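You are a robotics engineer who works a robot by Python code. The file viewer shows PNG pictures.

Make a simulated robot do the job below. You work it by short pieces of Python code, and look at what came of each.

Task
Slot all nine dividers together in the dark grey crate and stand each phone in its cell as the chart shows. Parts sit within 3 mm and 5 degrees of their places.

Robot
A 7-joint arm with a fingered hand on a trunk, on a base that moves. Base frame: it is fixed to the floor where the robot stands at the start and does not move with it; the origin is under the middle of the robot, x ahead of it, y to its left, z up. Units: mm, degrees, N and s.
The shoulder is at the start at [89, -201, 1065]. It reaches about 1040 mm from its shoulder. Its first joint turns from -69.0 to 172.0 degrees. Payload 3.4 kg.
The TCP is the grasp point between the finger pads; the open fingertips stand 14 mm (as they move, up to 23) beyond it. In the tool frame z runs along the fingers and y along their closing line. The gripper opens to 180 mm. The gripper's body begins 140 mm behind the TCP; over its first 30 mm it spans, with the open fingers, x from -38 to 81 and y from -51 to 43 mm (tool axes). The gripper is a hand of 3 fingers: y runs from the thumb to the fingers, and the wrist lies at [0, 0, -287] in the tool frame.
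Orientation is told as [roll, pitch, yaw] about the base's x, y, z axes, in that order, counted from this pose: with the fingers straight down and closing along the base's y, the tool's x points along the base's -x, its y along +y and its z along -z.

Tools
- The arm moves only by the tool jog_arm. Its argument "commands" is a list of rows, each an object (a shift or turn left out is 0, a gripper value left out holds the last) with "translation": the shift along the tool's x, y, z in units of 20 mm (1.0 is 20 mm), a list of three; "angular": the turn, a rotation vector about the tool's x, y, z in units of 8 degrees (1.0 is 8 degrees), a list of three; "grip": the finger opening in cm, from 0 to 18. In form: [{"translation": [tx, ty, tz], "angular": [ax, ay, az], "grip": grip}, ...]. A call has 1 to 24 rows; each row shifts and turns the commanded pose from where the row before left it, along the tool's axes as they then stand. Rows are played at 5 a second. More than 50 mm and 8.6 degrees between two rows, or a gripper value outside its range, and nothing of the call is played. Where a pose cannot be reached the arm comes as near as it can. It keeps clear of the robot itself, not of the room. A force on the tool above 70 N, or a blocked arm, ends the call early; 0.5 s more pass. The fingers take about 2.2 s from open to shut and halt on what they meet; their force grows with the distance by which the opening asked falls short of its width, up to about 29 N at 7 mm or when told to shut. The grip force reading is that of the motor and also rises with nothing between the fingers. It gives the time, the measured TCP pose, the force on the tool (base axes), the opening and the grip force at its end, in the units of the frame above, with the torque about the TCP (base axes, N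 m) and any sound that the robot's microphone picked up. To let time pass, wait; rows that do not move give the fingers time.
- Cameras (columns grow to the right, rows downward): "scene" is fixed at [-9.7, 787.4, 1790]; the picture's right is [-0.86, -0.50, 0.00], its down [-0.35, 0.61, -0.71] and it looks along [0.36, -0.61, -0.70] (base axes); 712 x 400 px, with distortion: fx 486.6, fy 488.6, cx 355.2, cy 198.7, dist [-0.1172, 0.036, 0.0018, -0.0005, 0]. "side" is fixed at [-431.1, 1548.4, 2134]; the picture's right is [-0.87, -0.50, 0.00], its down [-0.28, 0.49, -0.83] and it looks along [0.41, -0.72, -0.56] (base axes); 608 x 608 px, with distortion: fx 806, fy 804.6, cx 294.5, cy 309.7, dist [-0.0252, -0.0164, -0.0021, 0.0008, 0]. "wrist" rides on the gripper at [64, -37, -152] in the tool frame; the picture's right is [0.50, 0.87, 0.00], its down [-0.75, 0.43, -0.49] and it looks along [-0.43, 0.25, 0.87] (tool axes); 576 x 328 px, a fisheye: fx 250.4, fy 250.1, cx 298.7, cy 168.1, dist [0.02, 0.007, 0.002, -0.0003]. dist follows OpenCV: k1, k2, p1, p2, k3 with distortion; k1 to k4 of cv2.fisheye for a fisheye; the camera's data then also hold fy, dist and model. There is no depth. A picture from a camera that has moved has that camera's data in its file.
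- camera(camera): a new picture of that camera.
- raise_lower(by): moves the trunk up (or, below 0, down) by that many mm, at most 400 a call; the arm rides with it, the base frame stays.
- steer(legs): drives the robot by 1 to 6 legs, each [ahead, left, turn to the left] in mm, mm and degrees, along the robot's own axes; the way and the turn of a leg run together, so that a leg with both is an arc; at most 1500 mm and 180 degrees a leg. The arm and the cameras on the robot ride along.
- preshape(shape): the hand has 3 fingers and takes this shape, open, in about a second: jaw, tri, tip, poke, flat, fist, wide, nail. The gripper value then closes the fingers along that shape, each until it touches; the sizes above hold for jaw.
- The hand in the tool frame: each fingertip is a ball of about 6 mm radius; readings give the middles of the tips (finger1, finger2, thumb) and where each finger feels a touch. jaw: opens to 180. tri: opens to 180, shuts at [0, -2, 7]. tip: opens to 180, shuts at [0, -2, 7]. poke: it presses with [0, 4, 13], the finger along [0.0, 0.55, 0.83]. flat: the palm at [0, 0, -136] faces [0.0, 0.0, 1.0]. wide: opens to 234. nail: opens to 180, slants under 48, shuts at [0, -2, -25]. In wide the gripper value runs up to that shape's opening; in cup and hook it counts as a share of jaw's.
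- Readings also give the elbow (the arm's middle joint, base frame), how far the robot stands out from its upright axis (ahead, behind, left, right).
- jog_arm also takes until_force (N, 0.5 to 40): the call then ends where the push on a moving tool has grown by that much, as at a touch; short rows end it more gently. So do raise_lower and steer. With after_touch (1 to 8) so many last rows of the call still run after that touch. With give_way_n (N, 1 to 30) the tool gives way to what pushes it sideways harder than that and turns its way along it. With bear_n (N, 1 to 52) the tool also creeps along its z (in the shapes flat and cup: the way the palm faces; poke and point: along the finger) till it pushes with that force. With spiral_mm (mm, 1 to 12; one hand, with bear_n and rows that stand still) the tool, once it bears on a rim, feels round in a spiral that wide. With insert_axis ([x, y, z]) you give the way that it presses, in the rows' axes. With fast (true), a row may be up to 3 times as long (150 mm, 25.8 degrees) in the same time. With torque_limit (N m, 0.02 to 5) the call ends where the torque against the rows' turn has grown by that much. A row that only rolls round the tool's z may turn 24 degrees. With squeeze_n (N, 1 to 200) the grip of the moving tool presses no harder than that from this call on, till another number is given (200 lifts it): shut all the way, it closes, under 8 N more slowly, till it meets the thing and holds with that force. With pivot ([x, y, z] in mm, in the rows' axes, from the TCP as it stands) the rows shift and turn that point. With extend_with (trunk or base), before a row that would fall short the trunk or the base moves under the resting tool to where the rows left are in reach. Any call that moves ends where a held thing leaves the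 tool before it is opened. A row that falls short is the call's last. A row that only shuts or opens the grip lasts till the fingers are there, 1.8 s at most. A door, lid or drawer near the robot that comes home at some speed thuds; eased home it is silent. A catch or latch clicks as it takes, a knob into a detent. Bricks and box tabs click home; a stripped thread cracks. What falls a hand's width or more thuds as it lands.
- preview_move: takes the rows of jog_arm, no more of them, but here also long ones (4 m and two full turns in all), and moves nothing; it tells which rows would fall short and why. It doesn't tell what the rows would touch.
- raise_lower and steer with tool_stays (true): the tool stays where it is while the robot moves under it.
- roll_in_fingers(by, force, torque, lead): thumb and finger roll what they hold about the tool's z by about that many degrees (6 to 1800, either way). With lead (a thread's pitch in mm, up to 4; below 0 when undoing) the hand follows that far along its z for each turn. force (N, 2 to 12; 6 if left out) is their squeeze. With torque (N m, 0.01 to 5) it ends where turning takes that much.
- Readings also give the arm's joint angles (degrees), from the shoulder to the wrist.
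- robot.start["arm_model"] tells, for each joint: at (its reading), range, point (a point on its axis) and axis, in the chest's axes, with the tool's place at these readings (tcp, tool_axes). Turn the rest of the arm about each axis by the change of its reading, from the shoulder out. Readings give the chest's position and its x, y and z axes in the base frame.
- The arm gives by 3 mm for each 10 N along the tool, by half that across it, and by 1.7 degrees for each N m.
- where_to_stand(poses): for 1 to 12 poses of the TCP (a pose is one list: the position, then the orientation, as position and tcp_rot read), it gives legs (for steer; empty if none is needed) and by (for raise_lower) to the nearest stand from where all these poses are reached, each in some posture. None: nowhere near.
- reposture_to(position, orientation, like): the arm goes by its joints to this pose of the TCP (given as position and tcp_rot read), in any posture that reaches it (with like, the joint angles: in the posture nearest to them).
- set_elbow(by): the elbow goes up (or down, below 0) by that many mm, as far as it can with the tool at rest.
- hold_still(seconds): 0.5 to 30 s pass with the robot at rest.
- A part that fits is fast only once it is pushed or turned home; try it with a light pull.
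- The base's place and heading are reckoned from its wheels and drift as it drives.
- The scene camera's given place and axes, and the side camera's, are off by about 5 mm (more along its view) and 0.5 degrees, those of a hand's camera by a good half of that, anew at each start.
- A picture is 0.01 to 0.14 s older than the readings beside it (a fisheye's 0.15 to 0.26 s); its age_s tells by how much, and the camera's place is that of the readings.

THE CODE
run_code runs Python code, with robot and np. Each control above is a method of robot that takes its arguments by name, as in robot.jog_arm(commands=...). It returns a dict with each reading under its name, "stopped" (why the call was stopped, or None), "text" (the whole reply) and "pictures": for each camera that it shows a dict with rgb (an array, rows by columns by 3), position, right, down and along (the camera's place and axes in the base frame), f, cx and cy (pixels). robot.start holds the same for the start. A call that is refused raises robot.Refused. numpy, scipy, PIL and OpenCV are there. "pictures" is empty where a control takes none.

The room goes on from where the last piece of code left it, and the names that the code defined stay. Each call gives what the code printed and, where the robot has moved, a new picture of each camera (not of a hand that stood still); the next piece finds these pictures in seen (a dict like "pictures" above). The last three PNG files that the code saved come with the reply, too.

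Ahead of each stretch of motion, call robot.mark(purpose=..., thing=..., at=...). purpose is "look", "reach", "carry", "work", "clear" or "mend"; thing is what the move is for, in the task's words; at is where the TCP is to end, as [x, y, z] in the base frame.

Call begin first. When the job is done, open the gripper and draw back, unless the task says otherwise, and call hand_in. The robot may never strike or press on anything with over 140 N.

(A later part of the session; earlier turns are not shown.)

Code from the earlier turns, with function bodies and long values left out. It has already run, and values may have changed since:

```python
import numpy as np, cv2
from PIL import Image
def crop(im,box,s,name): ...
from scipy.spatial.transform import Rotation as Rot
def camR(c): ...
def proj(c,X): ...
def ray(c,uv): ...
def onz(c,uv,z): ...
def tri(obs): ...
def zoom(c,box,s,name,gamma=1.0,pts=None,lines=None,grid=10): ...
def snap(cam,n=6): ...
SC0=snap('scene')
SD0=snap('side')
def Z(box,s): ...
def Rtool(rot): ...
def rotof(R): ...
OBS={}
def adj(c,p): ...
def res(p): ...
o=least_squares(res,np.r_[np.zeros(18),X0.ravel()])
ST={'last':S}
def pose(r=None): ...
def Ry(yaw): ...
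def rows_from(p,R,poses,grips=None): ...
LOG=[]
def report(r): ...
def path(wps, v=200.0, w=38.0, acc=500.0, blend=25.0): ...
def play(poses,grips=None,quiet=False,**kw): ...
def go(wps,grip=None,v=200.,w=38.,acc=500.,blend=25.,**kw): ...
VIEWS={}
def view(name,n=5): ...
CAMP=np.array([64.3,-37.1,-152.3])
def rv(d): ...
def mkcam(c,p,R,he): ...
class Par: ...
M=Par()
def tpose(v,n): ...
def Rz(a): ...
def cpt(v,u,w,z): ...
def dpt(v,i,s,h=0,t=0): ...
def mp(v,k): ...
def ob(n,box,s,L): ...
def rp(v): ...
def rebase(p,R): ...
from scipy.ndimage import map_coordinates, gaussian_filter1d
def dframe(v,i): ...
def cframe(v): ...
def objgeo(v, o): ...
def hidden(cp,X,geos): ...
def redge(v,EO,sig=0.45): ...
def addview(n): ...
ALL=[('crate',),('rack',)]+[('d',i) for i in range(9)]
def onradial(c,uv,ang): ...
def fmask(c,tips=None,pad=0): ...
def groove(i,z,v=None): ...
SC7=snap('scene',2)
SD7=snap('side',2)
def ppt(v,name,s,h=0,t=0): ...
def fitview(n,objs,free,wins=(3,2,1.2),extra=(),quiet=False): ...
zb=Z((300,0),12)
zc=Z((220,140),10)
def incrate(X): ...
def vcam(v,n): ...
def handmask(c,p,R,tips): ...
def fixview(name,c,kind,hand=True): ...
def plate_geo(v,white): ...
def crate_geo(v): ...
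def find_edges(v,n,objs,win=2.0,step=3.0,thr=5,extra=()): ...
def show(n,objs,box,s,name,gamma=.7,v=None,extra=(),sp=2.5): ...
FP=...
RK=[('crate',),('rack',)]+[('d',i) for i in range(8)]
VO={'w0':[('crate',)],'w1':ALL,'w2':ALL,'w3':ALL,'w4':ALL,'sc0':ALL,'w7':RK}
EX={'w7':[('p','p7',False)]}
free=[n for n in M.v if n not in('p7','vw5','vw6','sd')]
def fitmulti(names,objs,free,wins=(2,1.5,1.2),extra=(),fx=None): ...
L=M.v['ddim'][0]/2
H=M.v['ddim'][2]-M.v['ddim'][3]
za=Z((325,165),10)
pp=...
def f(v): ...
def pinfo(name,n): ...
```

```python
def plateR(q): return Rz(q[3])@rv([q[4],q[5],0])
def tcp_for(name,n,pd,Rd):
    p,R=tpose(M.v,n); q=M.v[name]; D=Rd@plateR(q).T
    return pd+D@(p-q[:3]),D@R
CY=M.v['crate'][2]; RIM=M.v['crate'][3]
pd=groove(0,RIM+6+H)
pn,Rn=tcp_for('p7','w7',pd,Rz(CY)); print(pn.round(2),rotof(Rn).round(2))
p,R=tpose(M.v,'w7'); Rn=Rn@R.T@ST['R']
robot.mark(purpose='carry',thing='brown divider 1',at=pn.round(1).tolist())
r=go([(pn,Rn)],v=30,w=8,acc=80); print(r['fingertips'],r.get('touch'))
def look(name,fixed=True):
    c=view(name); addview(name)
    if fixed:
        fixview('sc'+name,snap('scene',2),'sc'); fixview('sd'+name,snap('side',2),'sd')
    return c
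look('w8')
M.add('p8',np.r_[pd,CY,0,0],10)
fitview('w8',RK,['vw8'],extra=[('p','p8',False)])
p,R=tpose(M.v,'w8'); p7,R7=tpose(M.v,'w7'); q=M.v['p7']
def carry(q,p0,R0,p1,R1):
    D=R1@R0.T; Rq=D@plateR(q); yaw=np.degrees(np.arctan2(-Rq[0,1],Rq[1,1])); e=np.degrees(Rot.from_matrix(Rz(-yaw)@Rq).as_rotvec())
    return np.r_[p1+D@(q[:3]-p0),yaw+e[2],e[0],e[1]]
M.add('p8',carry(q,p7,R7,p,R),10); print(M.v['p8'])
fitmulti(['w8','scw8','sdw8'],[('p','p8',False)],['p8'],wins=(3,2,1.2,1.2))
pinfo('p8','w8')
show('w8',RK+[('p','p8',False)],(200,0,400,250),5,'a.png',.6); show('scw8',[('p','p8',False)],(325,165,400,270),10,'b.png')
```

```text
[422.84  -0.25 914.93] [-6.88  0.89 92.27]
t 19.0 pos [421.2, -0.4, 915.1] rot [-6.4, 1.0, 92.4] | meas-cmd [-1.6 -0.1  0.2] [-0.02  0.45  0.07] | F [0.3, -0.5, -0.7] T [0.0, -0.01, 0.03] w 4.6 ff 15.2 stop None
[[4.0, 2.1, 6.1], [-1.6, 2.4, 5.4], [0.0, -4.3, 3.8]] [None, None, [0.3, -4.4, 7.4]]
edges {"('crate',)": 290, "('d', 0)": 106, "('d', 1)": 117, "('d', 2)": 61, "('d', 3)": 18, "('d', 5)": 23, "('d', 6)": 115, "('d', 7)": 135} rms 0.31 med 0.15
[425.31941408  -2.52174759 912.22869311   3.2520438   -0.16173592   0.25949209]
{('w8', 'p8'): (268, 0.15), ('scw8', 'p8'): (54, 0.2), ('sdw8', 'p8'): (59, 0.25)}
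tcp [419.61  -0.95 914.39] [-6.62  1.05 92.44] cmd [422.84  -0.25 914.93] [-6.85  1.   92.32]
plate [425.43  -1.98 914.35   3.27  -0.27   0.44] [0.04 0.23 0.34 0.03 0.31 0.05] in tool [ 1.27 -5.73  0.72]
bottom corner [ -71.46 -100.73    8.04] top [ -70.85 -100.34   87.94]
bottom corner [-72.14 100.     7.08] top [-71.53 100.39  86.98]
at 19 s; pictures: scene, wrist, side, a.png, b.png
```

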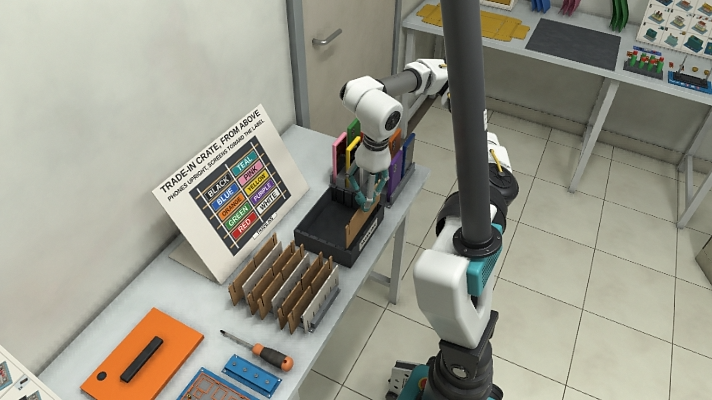

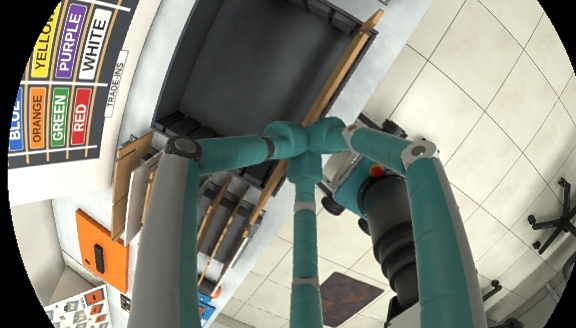

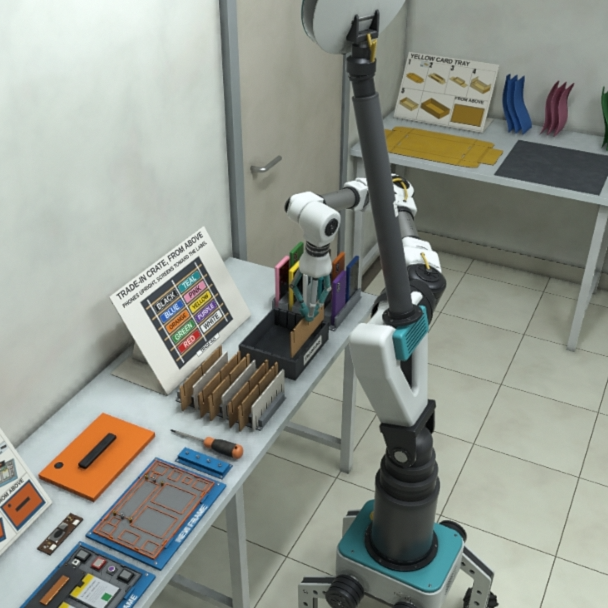

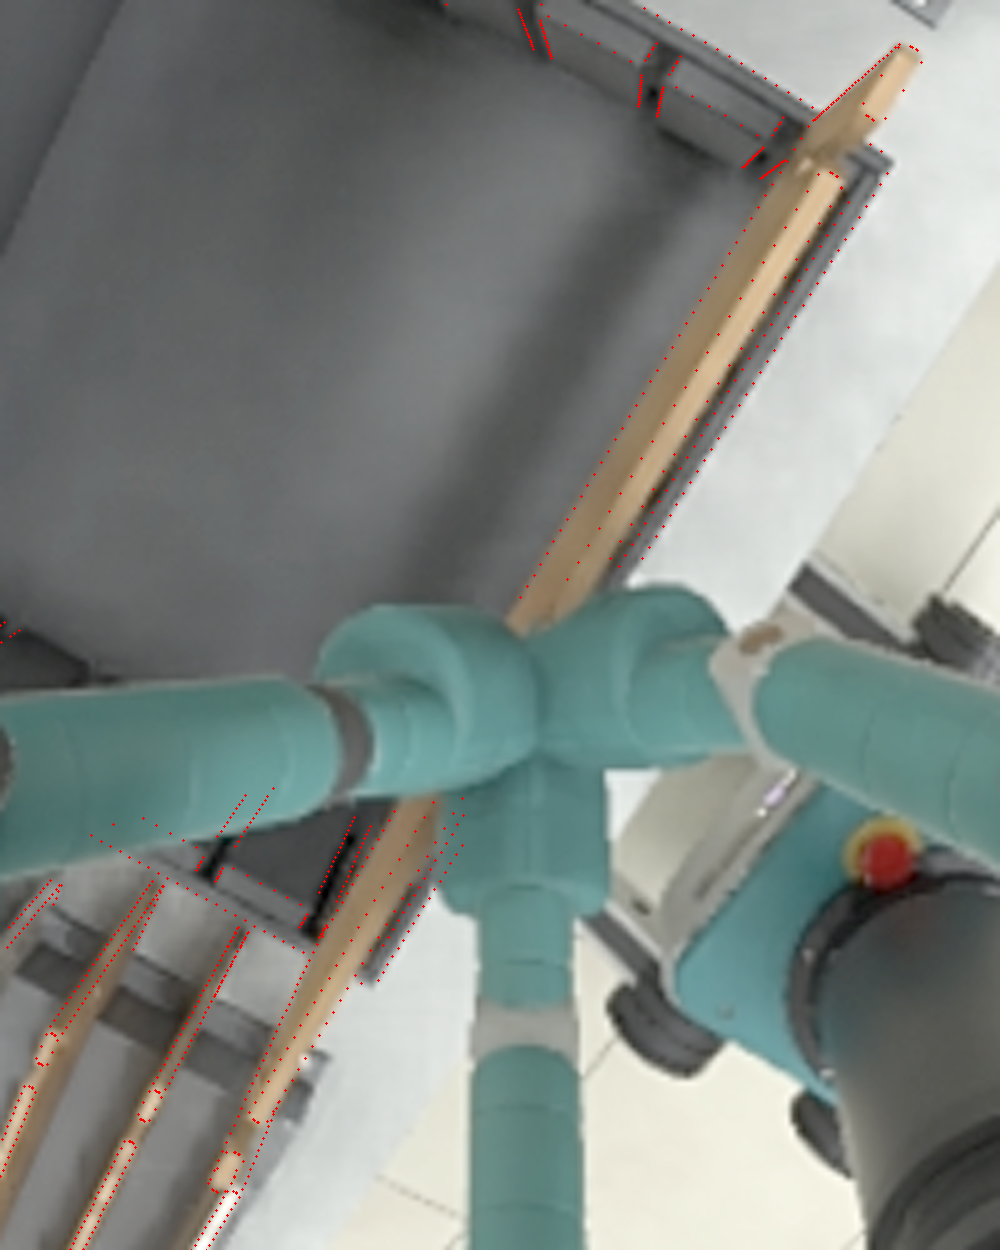

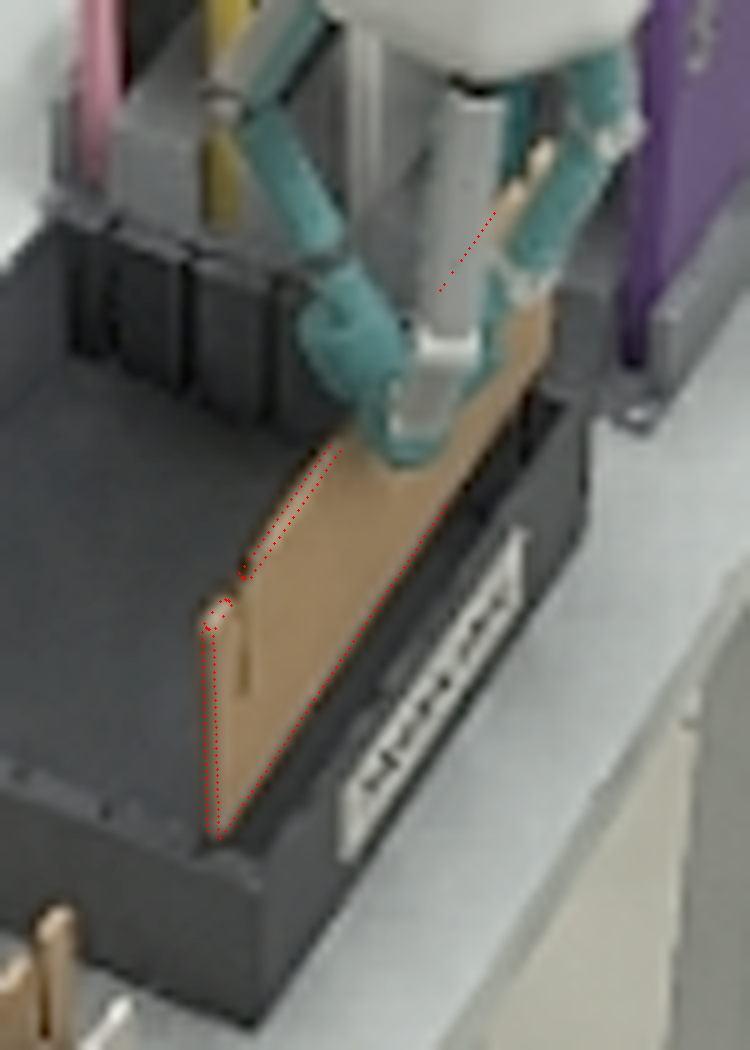

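```python
def corr(name,n,pd,Rd):
    # commanded pose that takes the held part to pd,Rd, keeping the arm's present following error
    pn,Rn=tcp_for(name,n,pd,Rd); p,R=tpose(M.v,n); c=VIEWS[n]
    return pn+(c['cp']-p),Rn@R.T@c['cR']
def track(prev,pn_,n,name,white=False,objs=None,wins=(3,2,1.2,1.2),static=()):
    objs=objs or RK
    look(n); M.v['v'+n][:3]=(ST['p']+tpose(M.v,prev)[0]-VIEWS[prev]['cp']-VIEWS[n]['mp'])*.6
    M.add(name,carry(M.v[pn_],*tpose(M.v,prev),*tpose(M.v,n)),10)
    fitview(n,objs,['v'+n],extra=[('p',name,white)])
    M.add(name,carry(M.v[pn_],*tpose(M.v,prev),*tpose(M.v,n)),10)
    fitmulti([n,'sc'+n,'sd'+n],[('p',name,white)],[name],wins=wins,extra=objs)
pn,Rn=corr('p8','w8',groove(0,RIM+2.5+H),Rz(CY))
r=go([(pn,Rn)],v=15,w=8,acc=60,until_force=3); print(r['fingertips'],r.get('touch'))
track('w8','p8','w9','p9'); pinfo('p9','w9')
show('w9',RK+[('p','p9',False)],(300,0,400,70),12,'a.png',.55);zoom(VIEWS['w9'],(300,0,400,70),12,'b.png',.55); zoom(VIEWS['w9'],(220,140,310,250),10,'c.png',0.55)
```

```text
t 20.2 pos [422.7, -2.8, 908.4] rot [-6.8, 0.7, 92.4] | meas-cmd [-3.3 -2.7 -1.4] [-0.01  0.48  0.28] | F [0.9, -0.6, -0.5] T [-0.03, 0.0, 0.0] w 4.6 ff 14.5 stop None
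[[4.0, 2.1, 6.1], [-1.6, 2.4, 5.4], [0.0, -4.3, 3.8]] [None, None, [0.5, -3.7, 8.6]]
edges {"('crate',)": 297, "('d', 0)": 106, "('d', 1)": 111, "('d', 2)": 60, "('d', 3)": 18, "('d', 5)": 15, "('d', 6)": 112, "('d', 7)": 132} rms 0.3 med 0.14
{('w9', 'p9'): (265, 0.16), ('scw9', 'p9'): (53, 0.18), ('sdw9', 'p9'): (51, 0.16)}
tcp [421.59  -1.74 909.69] [-7.15  0.85 92.5 ] cmd [425.96  -0.09 909.84] [-7.28  0.71 92.12]
plate [427.39  -2.88 909.1    3.32   0.03  -0.07] [0.04 0.23 0.36 0.03 0.31 0.05] in tool [ 1.38 -5.63  1.32]
bottom corner [ -68.76 -101.31    2.25] top [ -68.86 -101.35   82.16]
bottom corner [-69.61  99.42   2.34] top [-69.71  99.39  82.25]
at 20 s; pictures: scene, wrist, side, a.png, b.png, c.png
```

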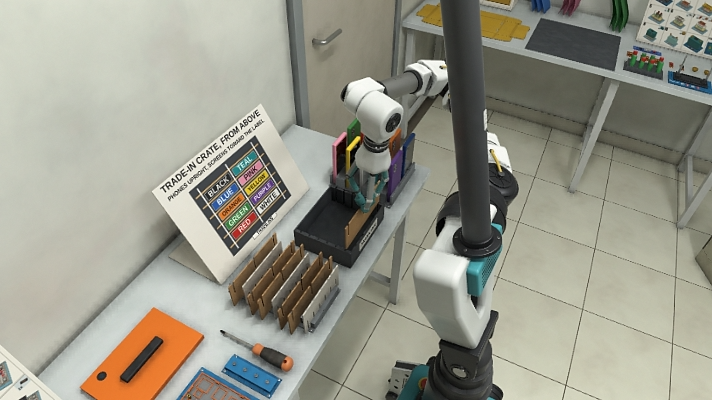

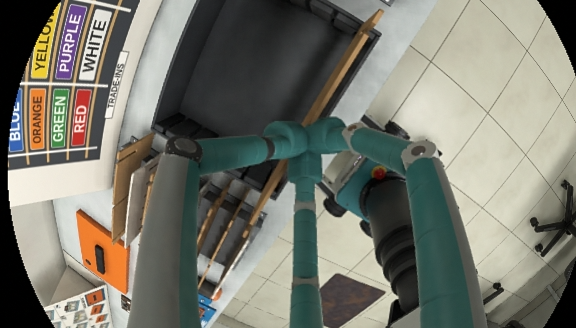

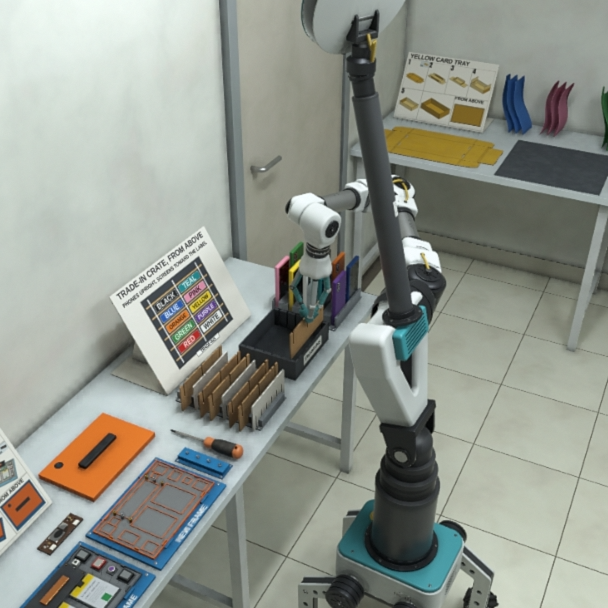

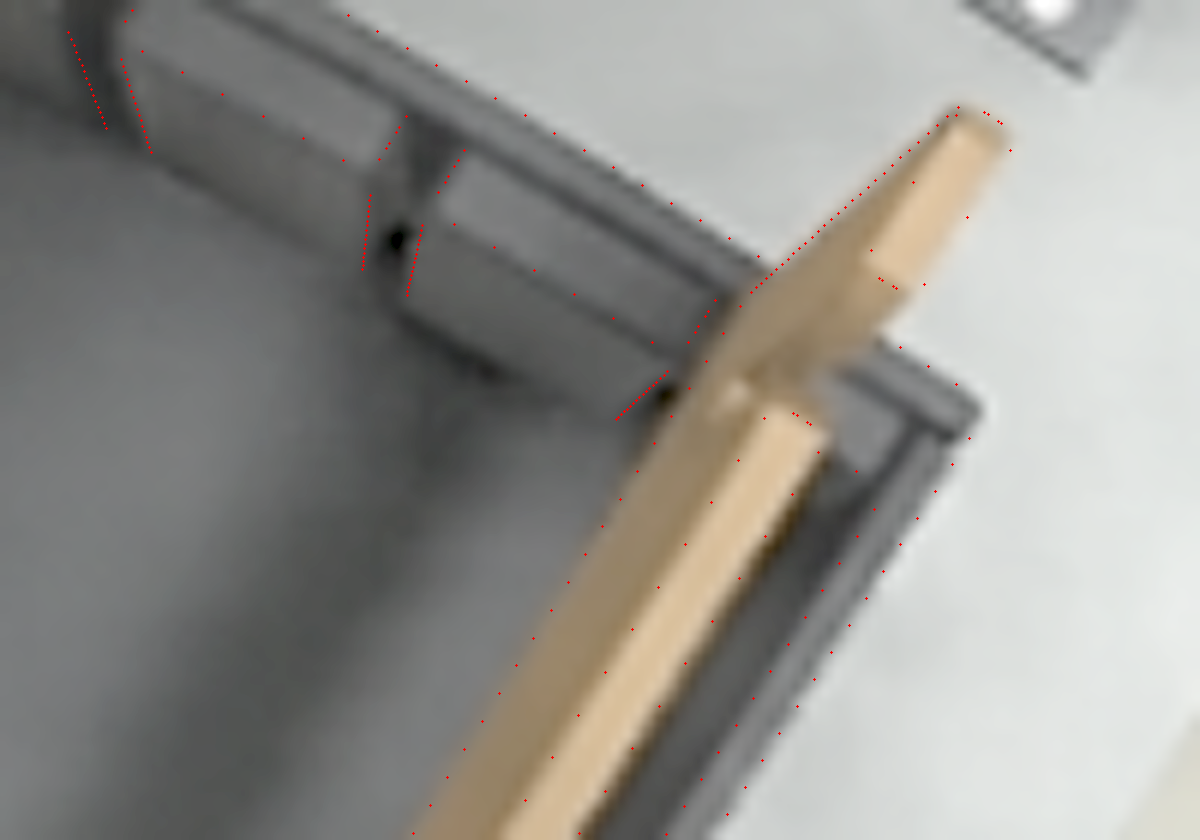

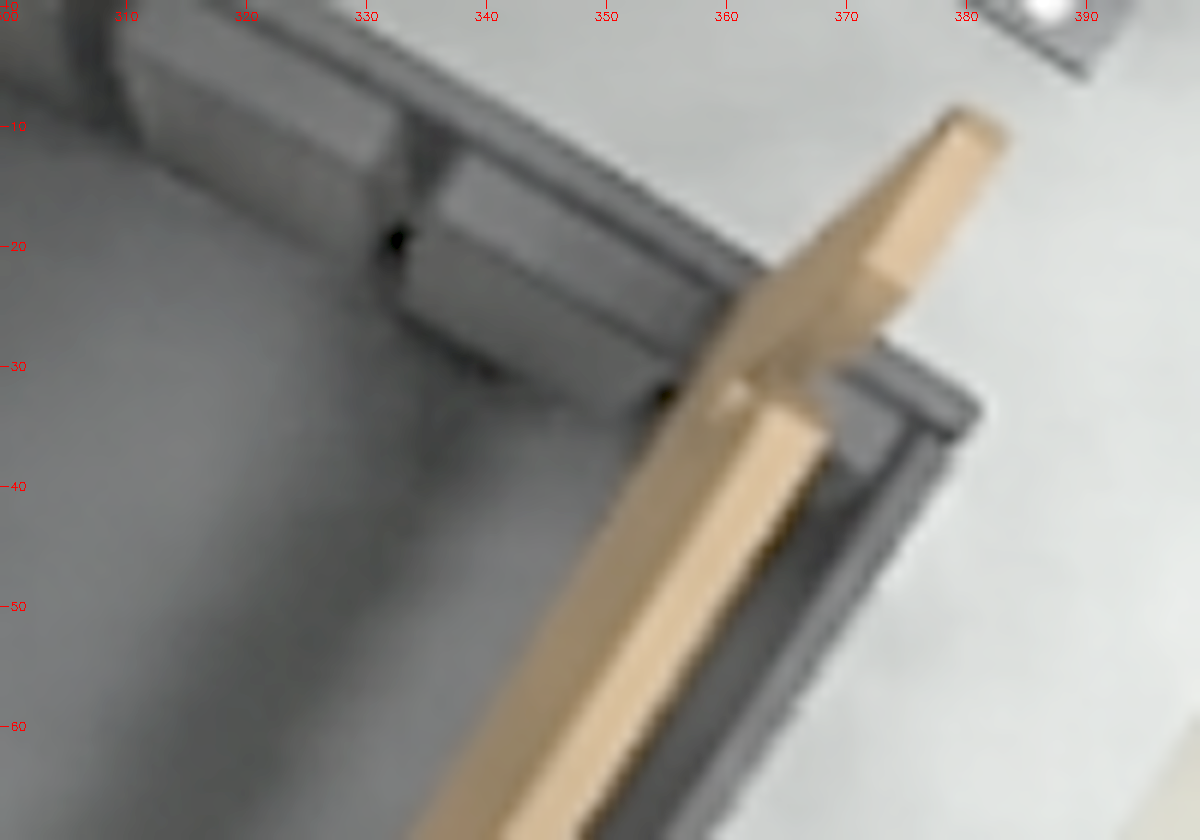

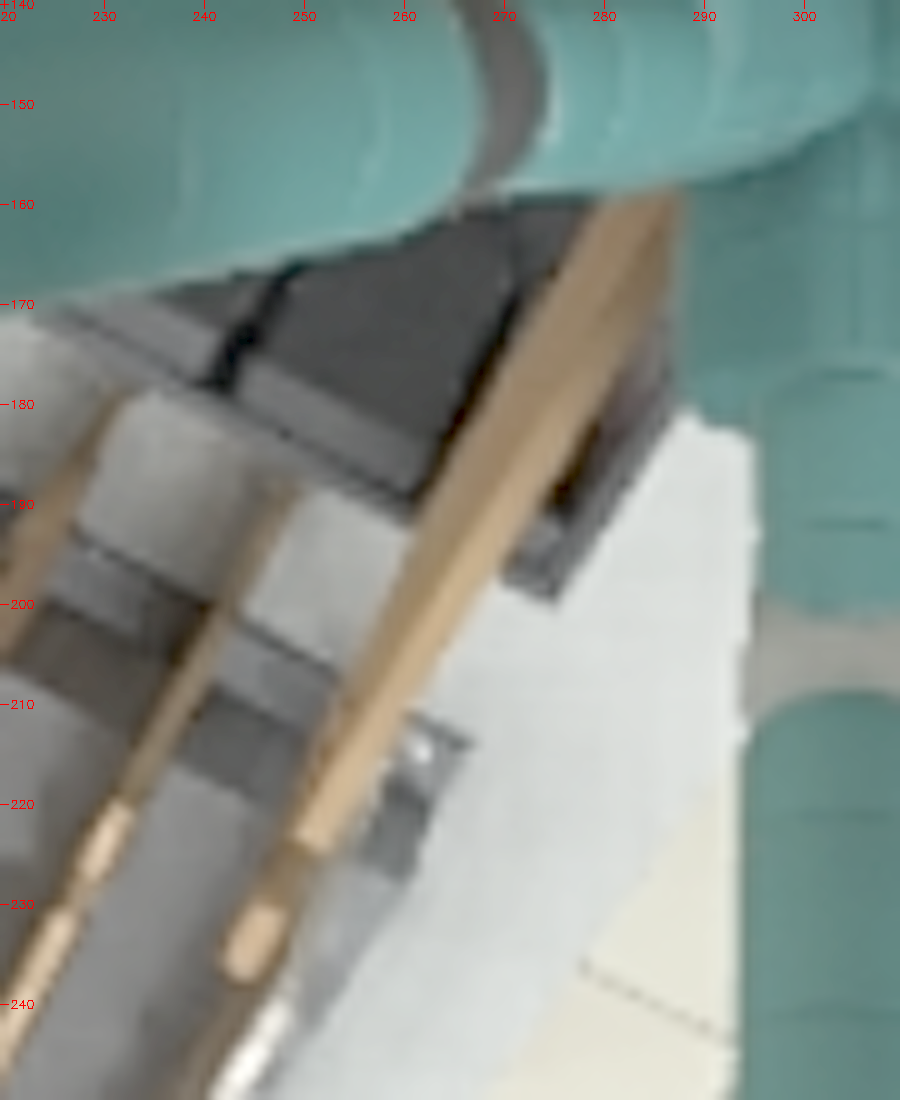

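```python
pn,Rn=corr('p9','w9',groove(0,RIM+2.0+H),Rz(CY))
r=play([(pn,Rn),(pn+[0,0,-1.5],Rn),(pn+[0,0,-4],Rn),(pn+[0,0,-6.5],Rn),(pn+[0,0,-8],Rn)],until_force=2.5); print(r['fingertips'],r.get('touch'))
track('w9','p9','w10','p10'); pinfo('p10','w10')
zoom(VIEWS['w10'],(300,0,400,70),12,'b.png',.55); zoom(VIEWS['w10'],(220,140,310,250),10,'c.png',0.55)
```

```text
t 21.7 pos [424.5, -1.0, 900.2] rot [-7.3, 0.5, 92.0] | meas-cmd [-2.6 -2.  -1.3] [ 0.24 -0.08  0.13] | F [0.5, -0.4, -0.9] T [0.03, -0.03, 0.02] w 4.6 ff 14.9 stop None
[[4.0, 2.1, 6.1], [-1.6, 2.4, 5.4], [0.0, -4.3, 3.8]] [None, None, [-0.6, -3.6, 9.1]]
edges {"('crate',)": 292, "('d', 0)": 117, "('d', 1)": 114, "('d', 2)": 65, "('d', 3)": 20, "('d', 5)": 10, "('d', 6)": 107, "('d', 7)": 134} rms 0.32 med 0.17
{('w10', 'p10'): (267, 0.13), ('scw10', 'p10'): (56, 0.25), ('sdw10', 'p10'): (53, 0.19)}
tcp [423.72  -0.05 901.56] [-7.46  0.57 92.04] cmd [427.12   0.98 901.55] [-7.21  0.74 91.88]
plate [429.58  -1.28 900.84   3.     0.55   0.23] [0.03 0.24 0.36 0.03 0.33 0.05] in tool [ 1.43 -5.67  1.49]
bottom corner [-67.48 -99.09  -6.92] top [-67.15 -99.86  72.98]
bottom corner [-67.2  101.63  -4.99] top [-66.87 100.86  74.92]
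at 22 s; pictures: scene, wrist, side, b.png, c.png
```

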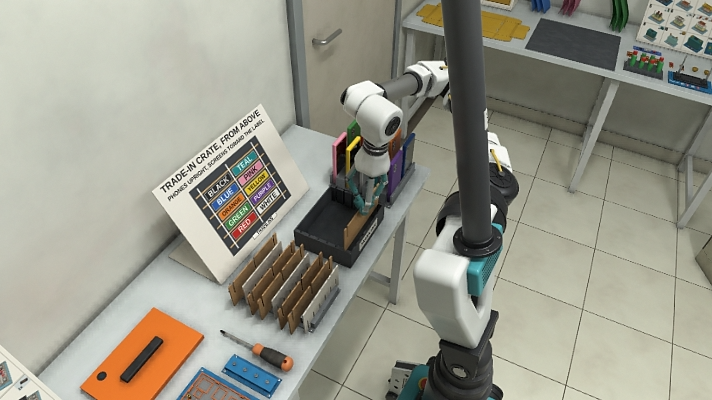

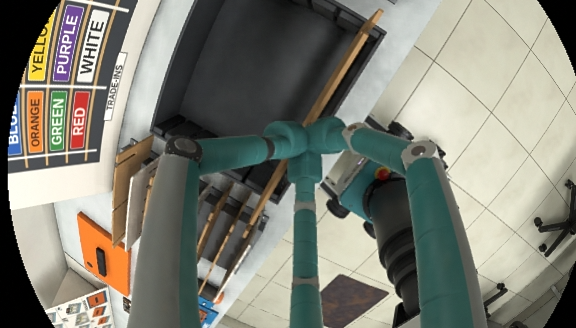

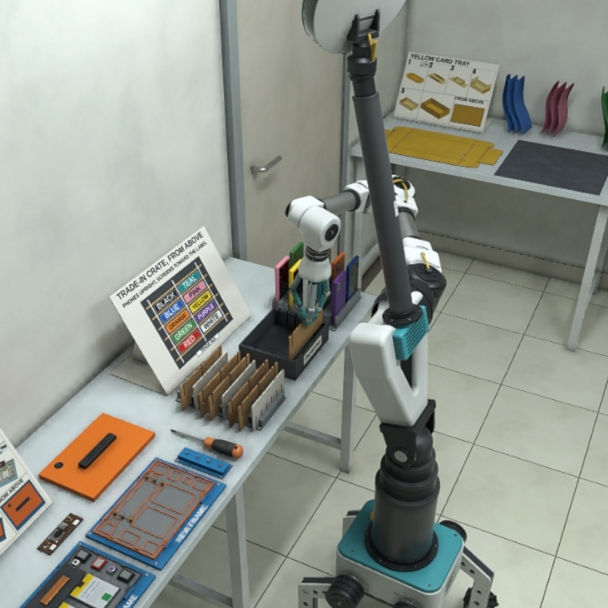

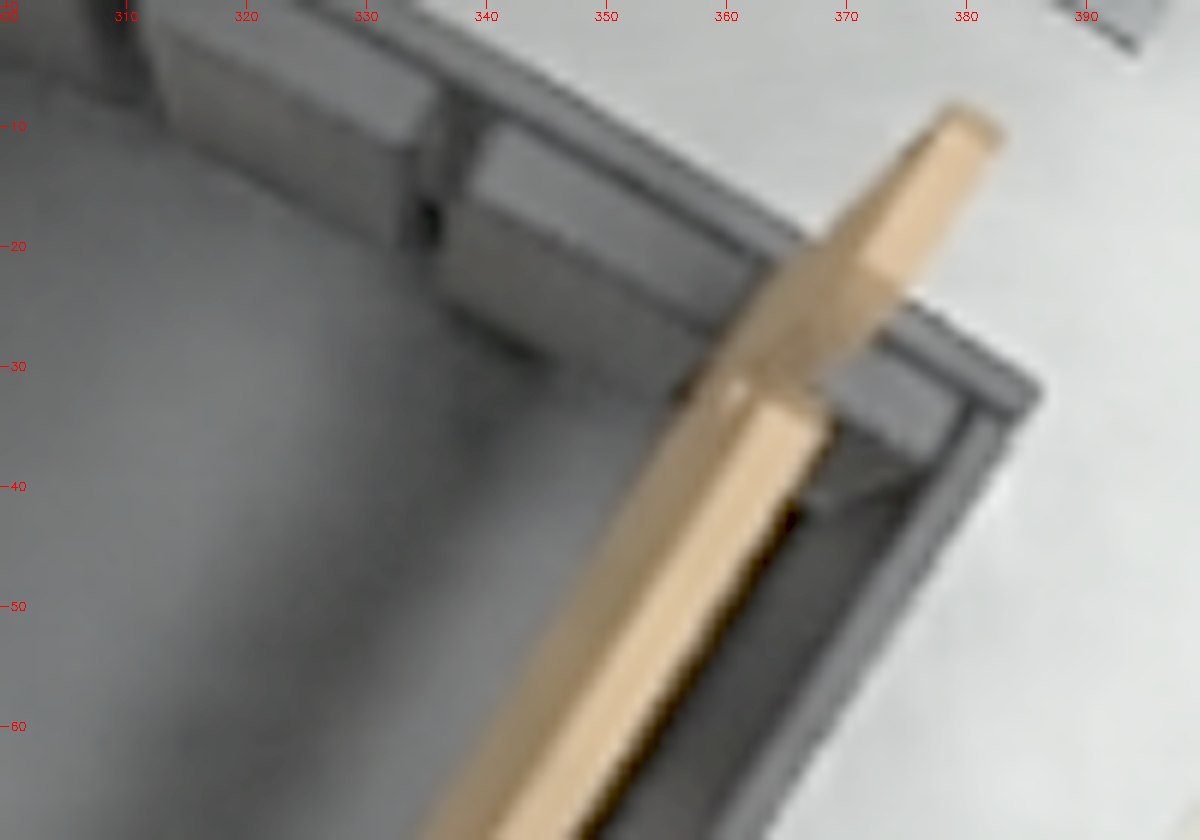

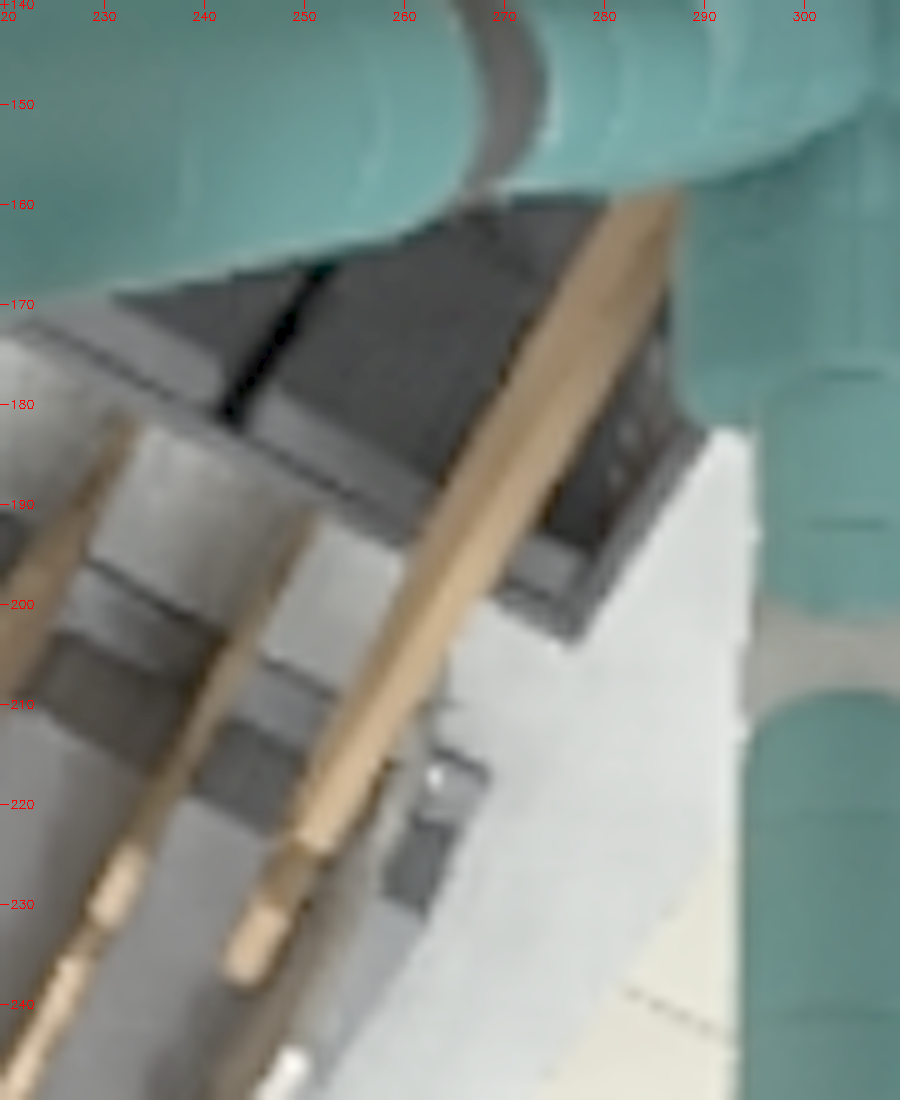

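```python
p=ST['p']; Rn=ST['R']
robot.mark(purpose='carry',thing='brown divider 1',at=[423,-0.5,848])
r=go([(p+[-0.9,-0.6,-6],Rn),(p+[-1.0,-0.6,-55],Rn)],v=25,blend=2,acc=150,until_force=4); print(r['text'])
```

```text
t 24.8 pos [425.9, 0.2, 849.7] rot [-7.4, 0.6, 91.7] | meas-cmd [-0.2 -0.2  3.2] [ 0.15 -0.18 -0.17] | F [0.4, -1.9, 2.0] T [-0.01, -0.01, -0.01] w 4.4 ff 14.8 stop stopped in row 12: the force on the tool changed by as much as was asked; the commanded pose now lies on the row's line, as far along as the tool got
time_s: 24.8
position: [425.9, 0.2, 849.7]
tcp_rot: [-7.4, 0.6, 91.7]
contact_force: [0.4, -1.9, 2.0]
wrist_torque: [-0.01, -0.01, -0.01]
width: 4.4
finger_force: 14.8
shape: jaw
fingertips: [[4.0, 2.1, 6.1], [-1.6, 2.4, 5.4], [0.0, -4.3, 3.8]]
touch: [-, -, [-0.4, -4.3, 8.0]]
joint angles: [113.1, 60.0, -84.7, 137.2, -84.2, 94.6, 75.7]
elbow: [346.4, -348.1, 1100.8]
joints allow a turn about the tool's z of: [90.0, -240.0]
trunk travel left (down, up): [-174.0, 369.0]
robot x, y, heading: [37.8, 171.0, -0.0]
stands out: [462.0, 277.0, 267.0, 593.0]
chest position: [112.5, 166.5, 1068.5]
chest axes: [[0.9718, 0.0045, -0.2357], [-0.0034, 1.0, 0.0049], [0.2358, -0.004, 0.9718]]
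stopped in row 12: the force on the tool changed by as much as was asked; the commanded pose now lies on the row's line, as far along as the tool got
at 25 s; pictures: scene, wrist, side
```

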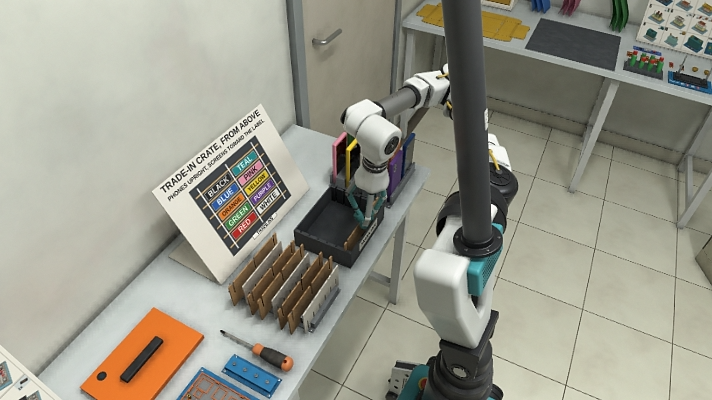

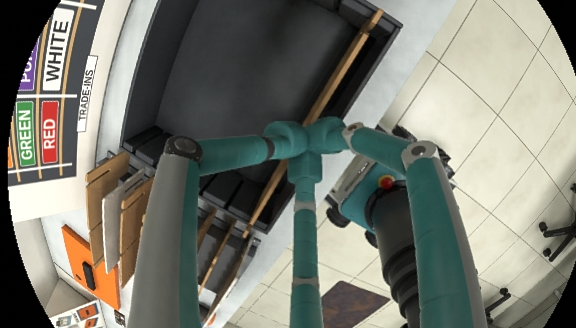

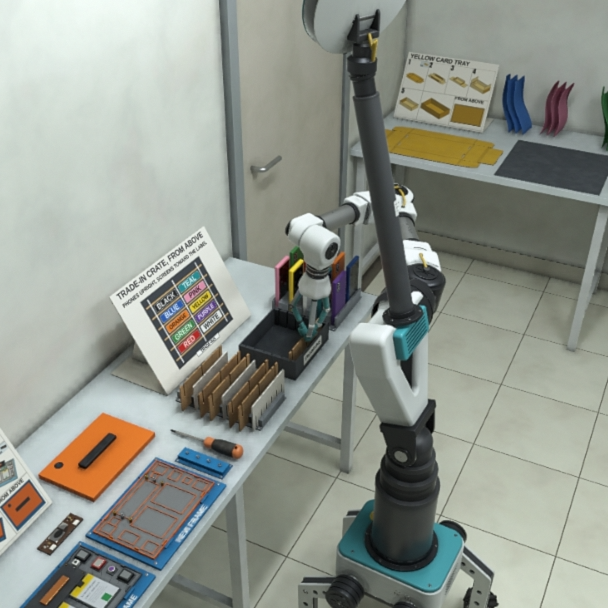

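```python
ST['p']=np.array([426.1,0.4,849.3])
look('w11'); M.add('p11',carry(M.v['p10'],*tpose(M.v,'w10'),*tpose(M.v,'w11')),10)
fitview('w11',RK,['vw11'],extra=[('p','p11',False)])
M.add('p11',carry(M.v['p10'],*tpose(M.v,'w10'),*tpose(M.v,'w11')),10)
fitmulti(['w11','scw11','sdw11'],[('p','p11',False)],['p11'],wins=(3,2,1.2,1.2),extra=RK); pinfo('p11','w11')
def cratecheck(n,extra=()):
    keep=M.v['crate'].copy(); pr=M.pr['crate']; M.pr['crate']=(keep.copy(),np.array([5,5,2,.01,.01]))
    EO=None
    for w_ in(1.5,1.0):
        EO=find_edges(M.v,n,[('crate',)],win=w_,step=2,extra=extra); M.solve(lambda v:redge(v,EO,.5),['crate'],nfev=8)
    d=M.v['crate']-keep; M.v['crate']=keep; M.pr['crate']=pr; return d[:3].round(2)
print('crate shift',cratecheck('sc0',ALL[1:]),cratecheck('scw11',RK[1:]+[('p','p11',False)]))
show('w11',RK+[('p','p11',False)],(80,0,420,300),4,'a.png',.6)
```

```text
edges {"('crate',)": 251, "('d', 0)": 78, "('d', 1)": 48, "('d', 2)": 18, "('d', 5)": 95, "('d', 6)": 120, "('d', 7)": 124} rms 0.64 med 0.48
{('w11', 'p11'): (241, 0.11), ('scw11', 'p11'): (22, 0.39), ('sdw11', 'p11'): (14, 0.47)}
tcp [426.32   0.61 847.71] [-6.65  0.33 92.12] cmd [426.1   0.4 849.3] [-7.21  0.74 91.88]
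plate [432.2   -0.61 847.22   3.09   0.77   1.09] [0.05 0.38 0.61 0.05 0.62 0.06] in tool [ 1.43 -5.73  1.17]
bottom corner [-65.88 -98.26 -60.9 ] top [-64.36 -99.34  18.98]
bottom corner [-65.88 102.46 -58.2 ] top [-64.37 101.38  21.68]
crate shift [ 0.03  0.03 -0.13] [ 0.5  -0.14  0.04]
at 25 s; pictures: a.png
```

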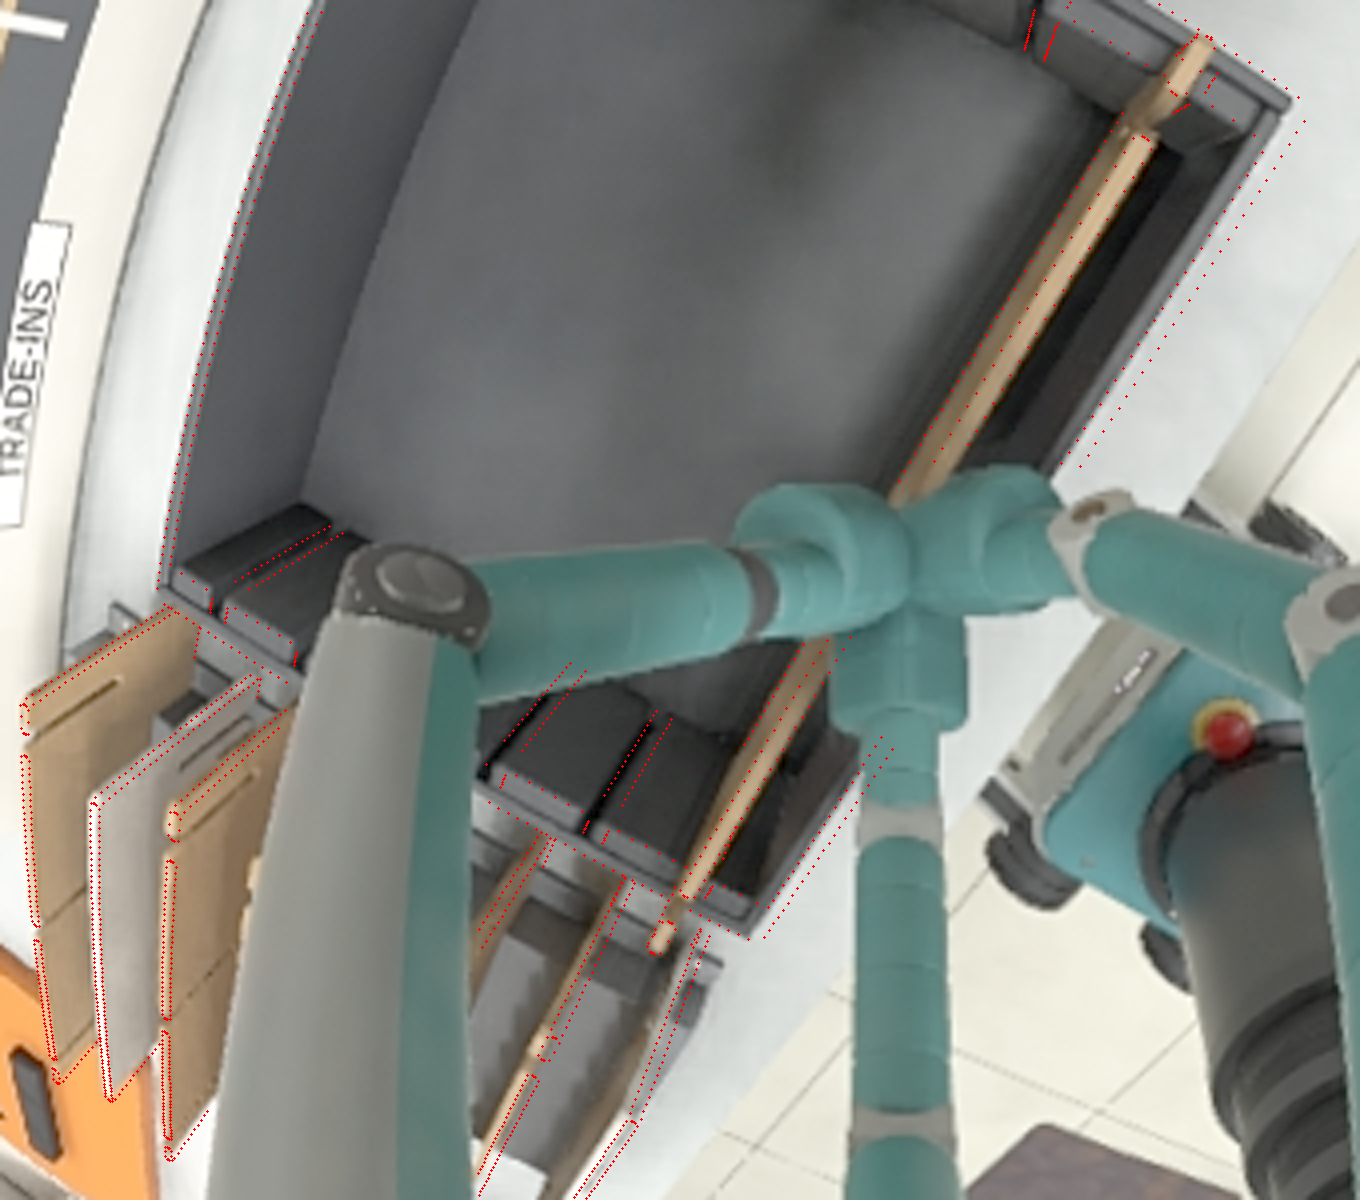

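```python
def samples(v,n,objs,extra=(),step=4.0):
    c=VIEWS[n]; cam=vcam(v,n); geos=[objgeo(v,o) for o in objs]; allg=geos+[objgeo(v,o) for o in extra]; Xs=[];Ts=[]
    if 'mask' not in c: c['mask']=fmask(c)
    hh,ww=c['mask'].shape
    for org,R,E,B in geos:
        for a,b in E:
            q=proj(cam,np.array([a,b])@R.T+org); m=int(np.clip(np.linalg.norm(q[0]-q[1])/step,1,60)); t=((np.arange(m)+.5)/m)[:,None]
            Xs.append((a*(1-t)+b*t)@R.T+org); Ts.append(np.tile(R@(b-a)/np.linalg.norm(b-a),(m,1)))
    X=np.concatenate(Xs);T=np.concatenate(Ts); u=proj(cam,X)
    ok=(u[:,0]>8)&(u[:,0]<ww-9)&(u[:,1]>8)&(u[:,1]<hh-9)&~hidden(cam['position'],X,allg)
    ok[ok]&=c['mask'][u[ok,1].astype(int),u[ok,0].astype(int)]==0
    X,T,u=X[ok],T[ok],u[ok]; tg=proj(cam,X+T*.5)-u; tg/=np.linalg.norm(tg,axis=1)[:,None]
    return X,np.stack([-tg[:,1],tg[:,0]],1),cam
def gradimg(c):
    if 'gx' not in c:
        im=cv2.GaussianBlur(c['rgb'].astype(np.float32),(0,0),.6)
        gx=cv2.Sobel(im,cv2.CV_32F,1,0,ksize=1); gy=cv2.Sobel(im,cv2.CV_32F,0,1,ksize=1)
        c['gx']=[(gx*gx).mean(2),(gx*gy).mean(2),(gy*gy).mean(2)]
    return c['gx']
def score(c,u,nr):
    G=gradimg(c); a=[map_coordinates(g,[u[:,1],u[:,0]],order=1,mode='nearest') for g in G]
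    e=np.sqrt(np.maximum(a[0]*nr[:,0]**2+2*a[1]*nr[:,0]*nr[:,1]+a[2]*nr[:,1]**2,0)); return np.mean(np.log1p(e/8))
def coarse(n,objs,extra=(),rng=(5,5,4),st=1.0):
    X,nr,cam=samples(M.v,n,objs,extra); c=VIEWS[n]; best=[]
    for dx in np.arange(-rng[0],rng[0]+.01,st):
        for dy in np.arange(-rng[1],rng[1]+.01,st):
            for dz in np.arange(-rng[2],rng[2]+.01,st*2):
                d=np.array([dx,dy,dz]); best.append((score(c,proj(cam,X-d),nr),d))
    best.sort(key=lambda x:-x[0]); return best[0][1]
def locate(n,objs,extra=(),quiet=False):
    M.v['v'+n]=np.zeros(6); M.v['v'+n][:3]=coarse(n,objs,extra); fitview(n,objs,['v'+n],wins=(1.5,1.2,1.0),extra=extra,quiet=quiet)
    p,R=tpose(M.v,n)
    if not quiet: print(n,'tcp',p.round(2),rotof(R).round(2),'true-cmd',(p-VIEWS[n]['cp']).round(2),(np.degrees(Rot.from_matrix(R@VIEWS[n]['cR'].T).as_rotvec())).round(2),'true-meas',(p-VIEWS[n]['mp']).round(2))
    return p,R
locate('w11',RK,[('p','p11',False)])
M.add('p11',carry(M.v['p10'],*tpose(M.v,'w10'),*tpose(M.v,'w11')),10)
fitmulti(['w11','scw11','sdw11'],[('p','p11',False)],['p11'],wins=(2,1.2,1.2),extra=RK); pinfo('p11','w11')
show('w11',RK+[('p','p11',False)],(80,0,420,300),4,'a.png',.6)
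```

```text
edges {"('crate',)": 340, "('d', 0)": 103, "('d', 1)": 73, "('d', 2)": 22, "('d', 5)": 120, "('d', 6)": 128, "('d', 7)": 132} rms 0.32 med 0.16
w11 tcp [423.27   0.01 848.54] [-7.48  0.57 91.98] true-cmd [-2.83 -0.39 -0.76] [ 0.18 -0.26  0.1 ] true-meas [-2.63 -0.19 -1.16]
{('w11', 'p11'): (245, 0.11), ('scw11', 'p11'): (22, 0.17), ('sdw11', 'p11'): (14, 0.37)}
tcp [423.27   0.01 848.54] [-7.48  0.57 91.98] cmd [426.1   0.4 849.3] [-7.21  0.74 91.88]
plate [429.15  -1.36 847.94   2.92   0.78   0.27] [0.04 0.37 0.59 0.05 0.6  0.06] in tool [ 1.57 -5.7   1.37]
bottom corner [-68.09 -98.83 -60.22] top [-67.72 -99.92  19.68]
bottom corner [-67.54 101.89 -57.47] top [-67.18 100.8   22.43]
at 25 s; pictures: a.png
```

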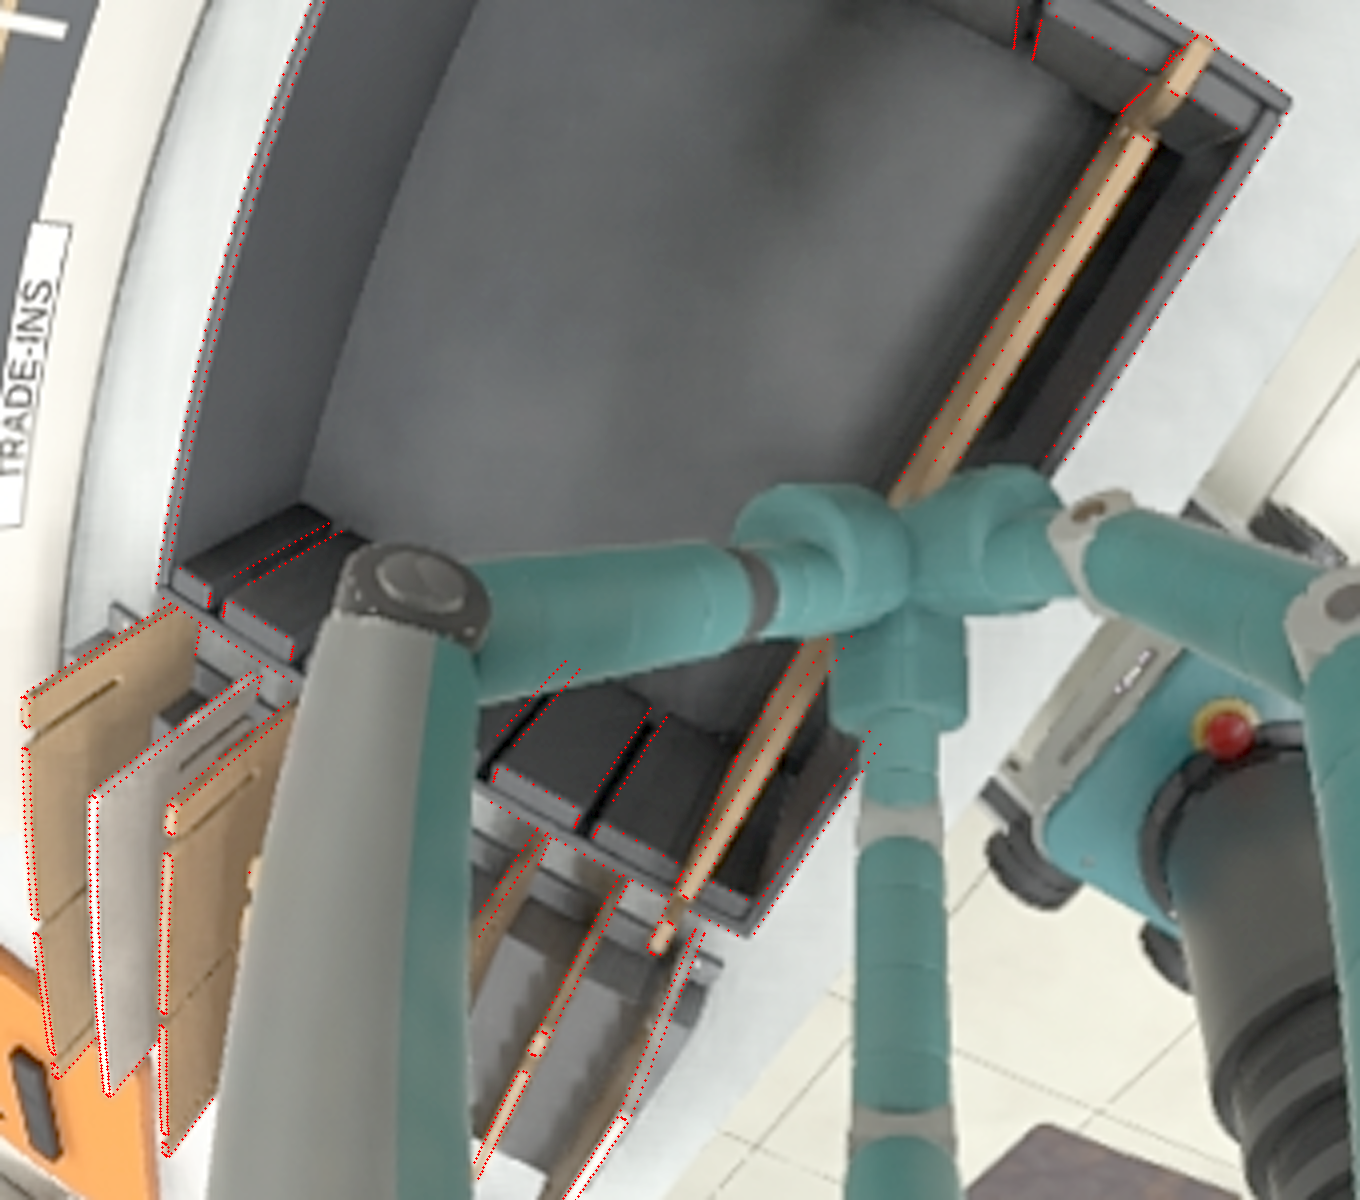

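```python
PLACED=[]
def placed(name,i,white=False):
    M.add(name,np.r_[groove(i,847.9),CY,0,0],np.array([.5,1,.5,.2,.2,.4])); PLACED.append(('p',name,white))
placed('b0',0)
RACK=list(range(8))
def scene_objs(): return [('crate',),('rack',)]+[('d',i) for i in RACK]+PLACED
OFF=np.array([-2.0,0,0.3])   # typical true minus commanded
def grasp_pt(i,off=-14.,y=-4.3,dz=-3.):
    q=dpt(M.v,i,off,0,y); q[2]=M.v['ddim'][2]+dz; return q
RY=Ry(93.0)
def release_and_go(i,w=20,up=32,Rg=None,off=-14.):
    Rg=RY if Rg is None else Rg
    p,R=ST['p'].copy(),ST['R']
    robot.mark(purpose='clear',thing='divider in the crate',at=(p+[0,0,up]).round(1).tolist())
    ps=[(p,R)]*3+path([(p+[0,0,up],R)],v=90,acc=400)[:-1]
    play(ps,[16]*len(ps),quiet=True)
    g=grasp_pt(i,off)
    robot.mark(purpose='reach',thing='next divider in the rack',at=g.round(1).tolist())
    g=g-OFF; z=max(p[2]+up,884)
    return go([([p[0],p[1]+5,z+3],R),([g[0],g[1]-8,z+3],Rg),([g[0],g[1],871],Rg)],grip=w,v=200,acc=400,blend=14)
r=release_and_go(7)
look('a7',False); locate('a7',scene_objs())
show('a7',scene_objs(),(150,0,560,300),3.3,'a.png',.6)
```

```text
t 29.8 pos [594.4, 241.0, 871.5] rot [-0.1, 0.0, 92.9] | meas-cmd [-2.4  1.   0.5] [ 0.01 -0.1  -0.1 ] | F [0.1, -0.5, -0.3] T [0.0, 0.01, -0.02] w 19.3 ff 0.1 stop None
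edges {"('crate',)": 195, "('d', 0)": 74, "('d', 1)": 113, "('d', 2)": 139, "('d', 3)": 108, "('d', 4)": 146, "('d', 5)": 152, "('d', 6)": 93, "('d', 7)": 230, "('p', 'b0', False)": 96} rms 0.25 med 0.11
a7 tcp [595.35 240.44 871.53] [-0.03  0.05 92.9 ] true-cmd [-1.43  0.43  0.53] [-0.05 -0.03 -0.1 ] true-meas [ 0.95 -0.56  0.03]
at 30 s; pictures: scene, wrist, side, a.png
```

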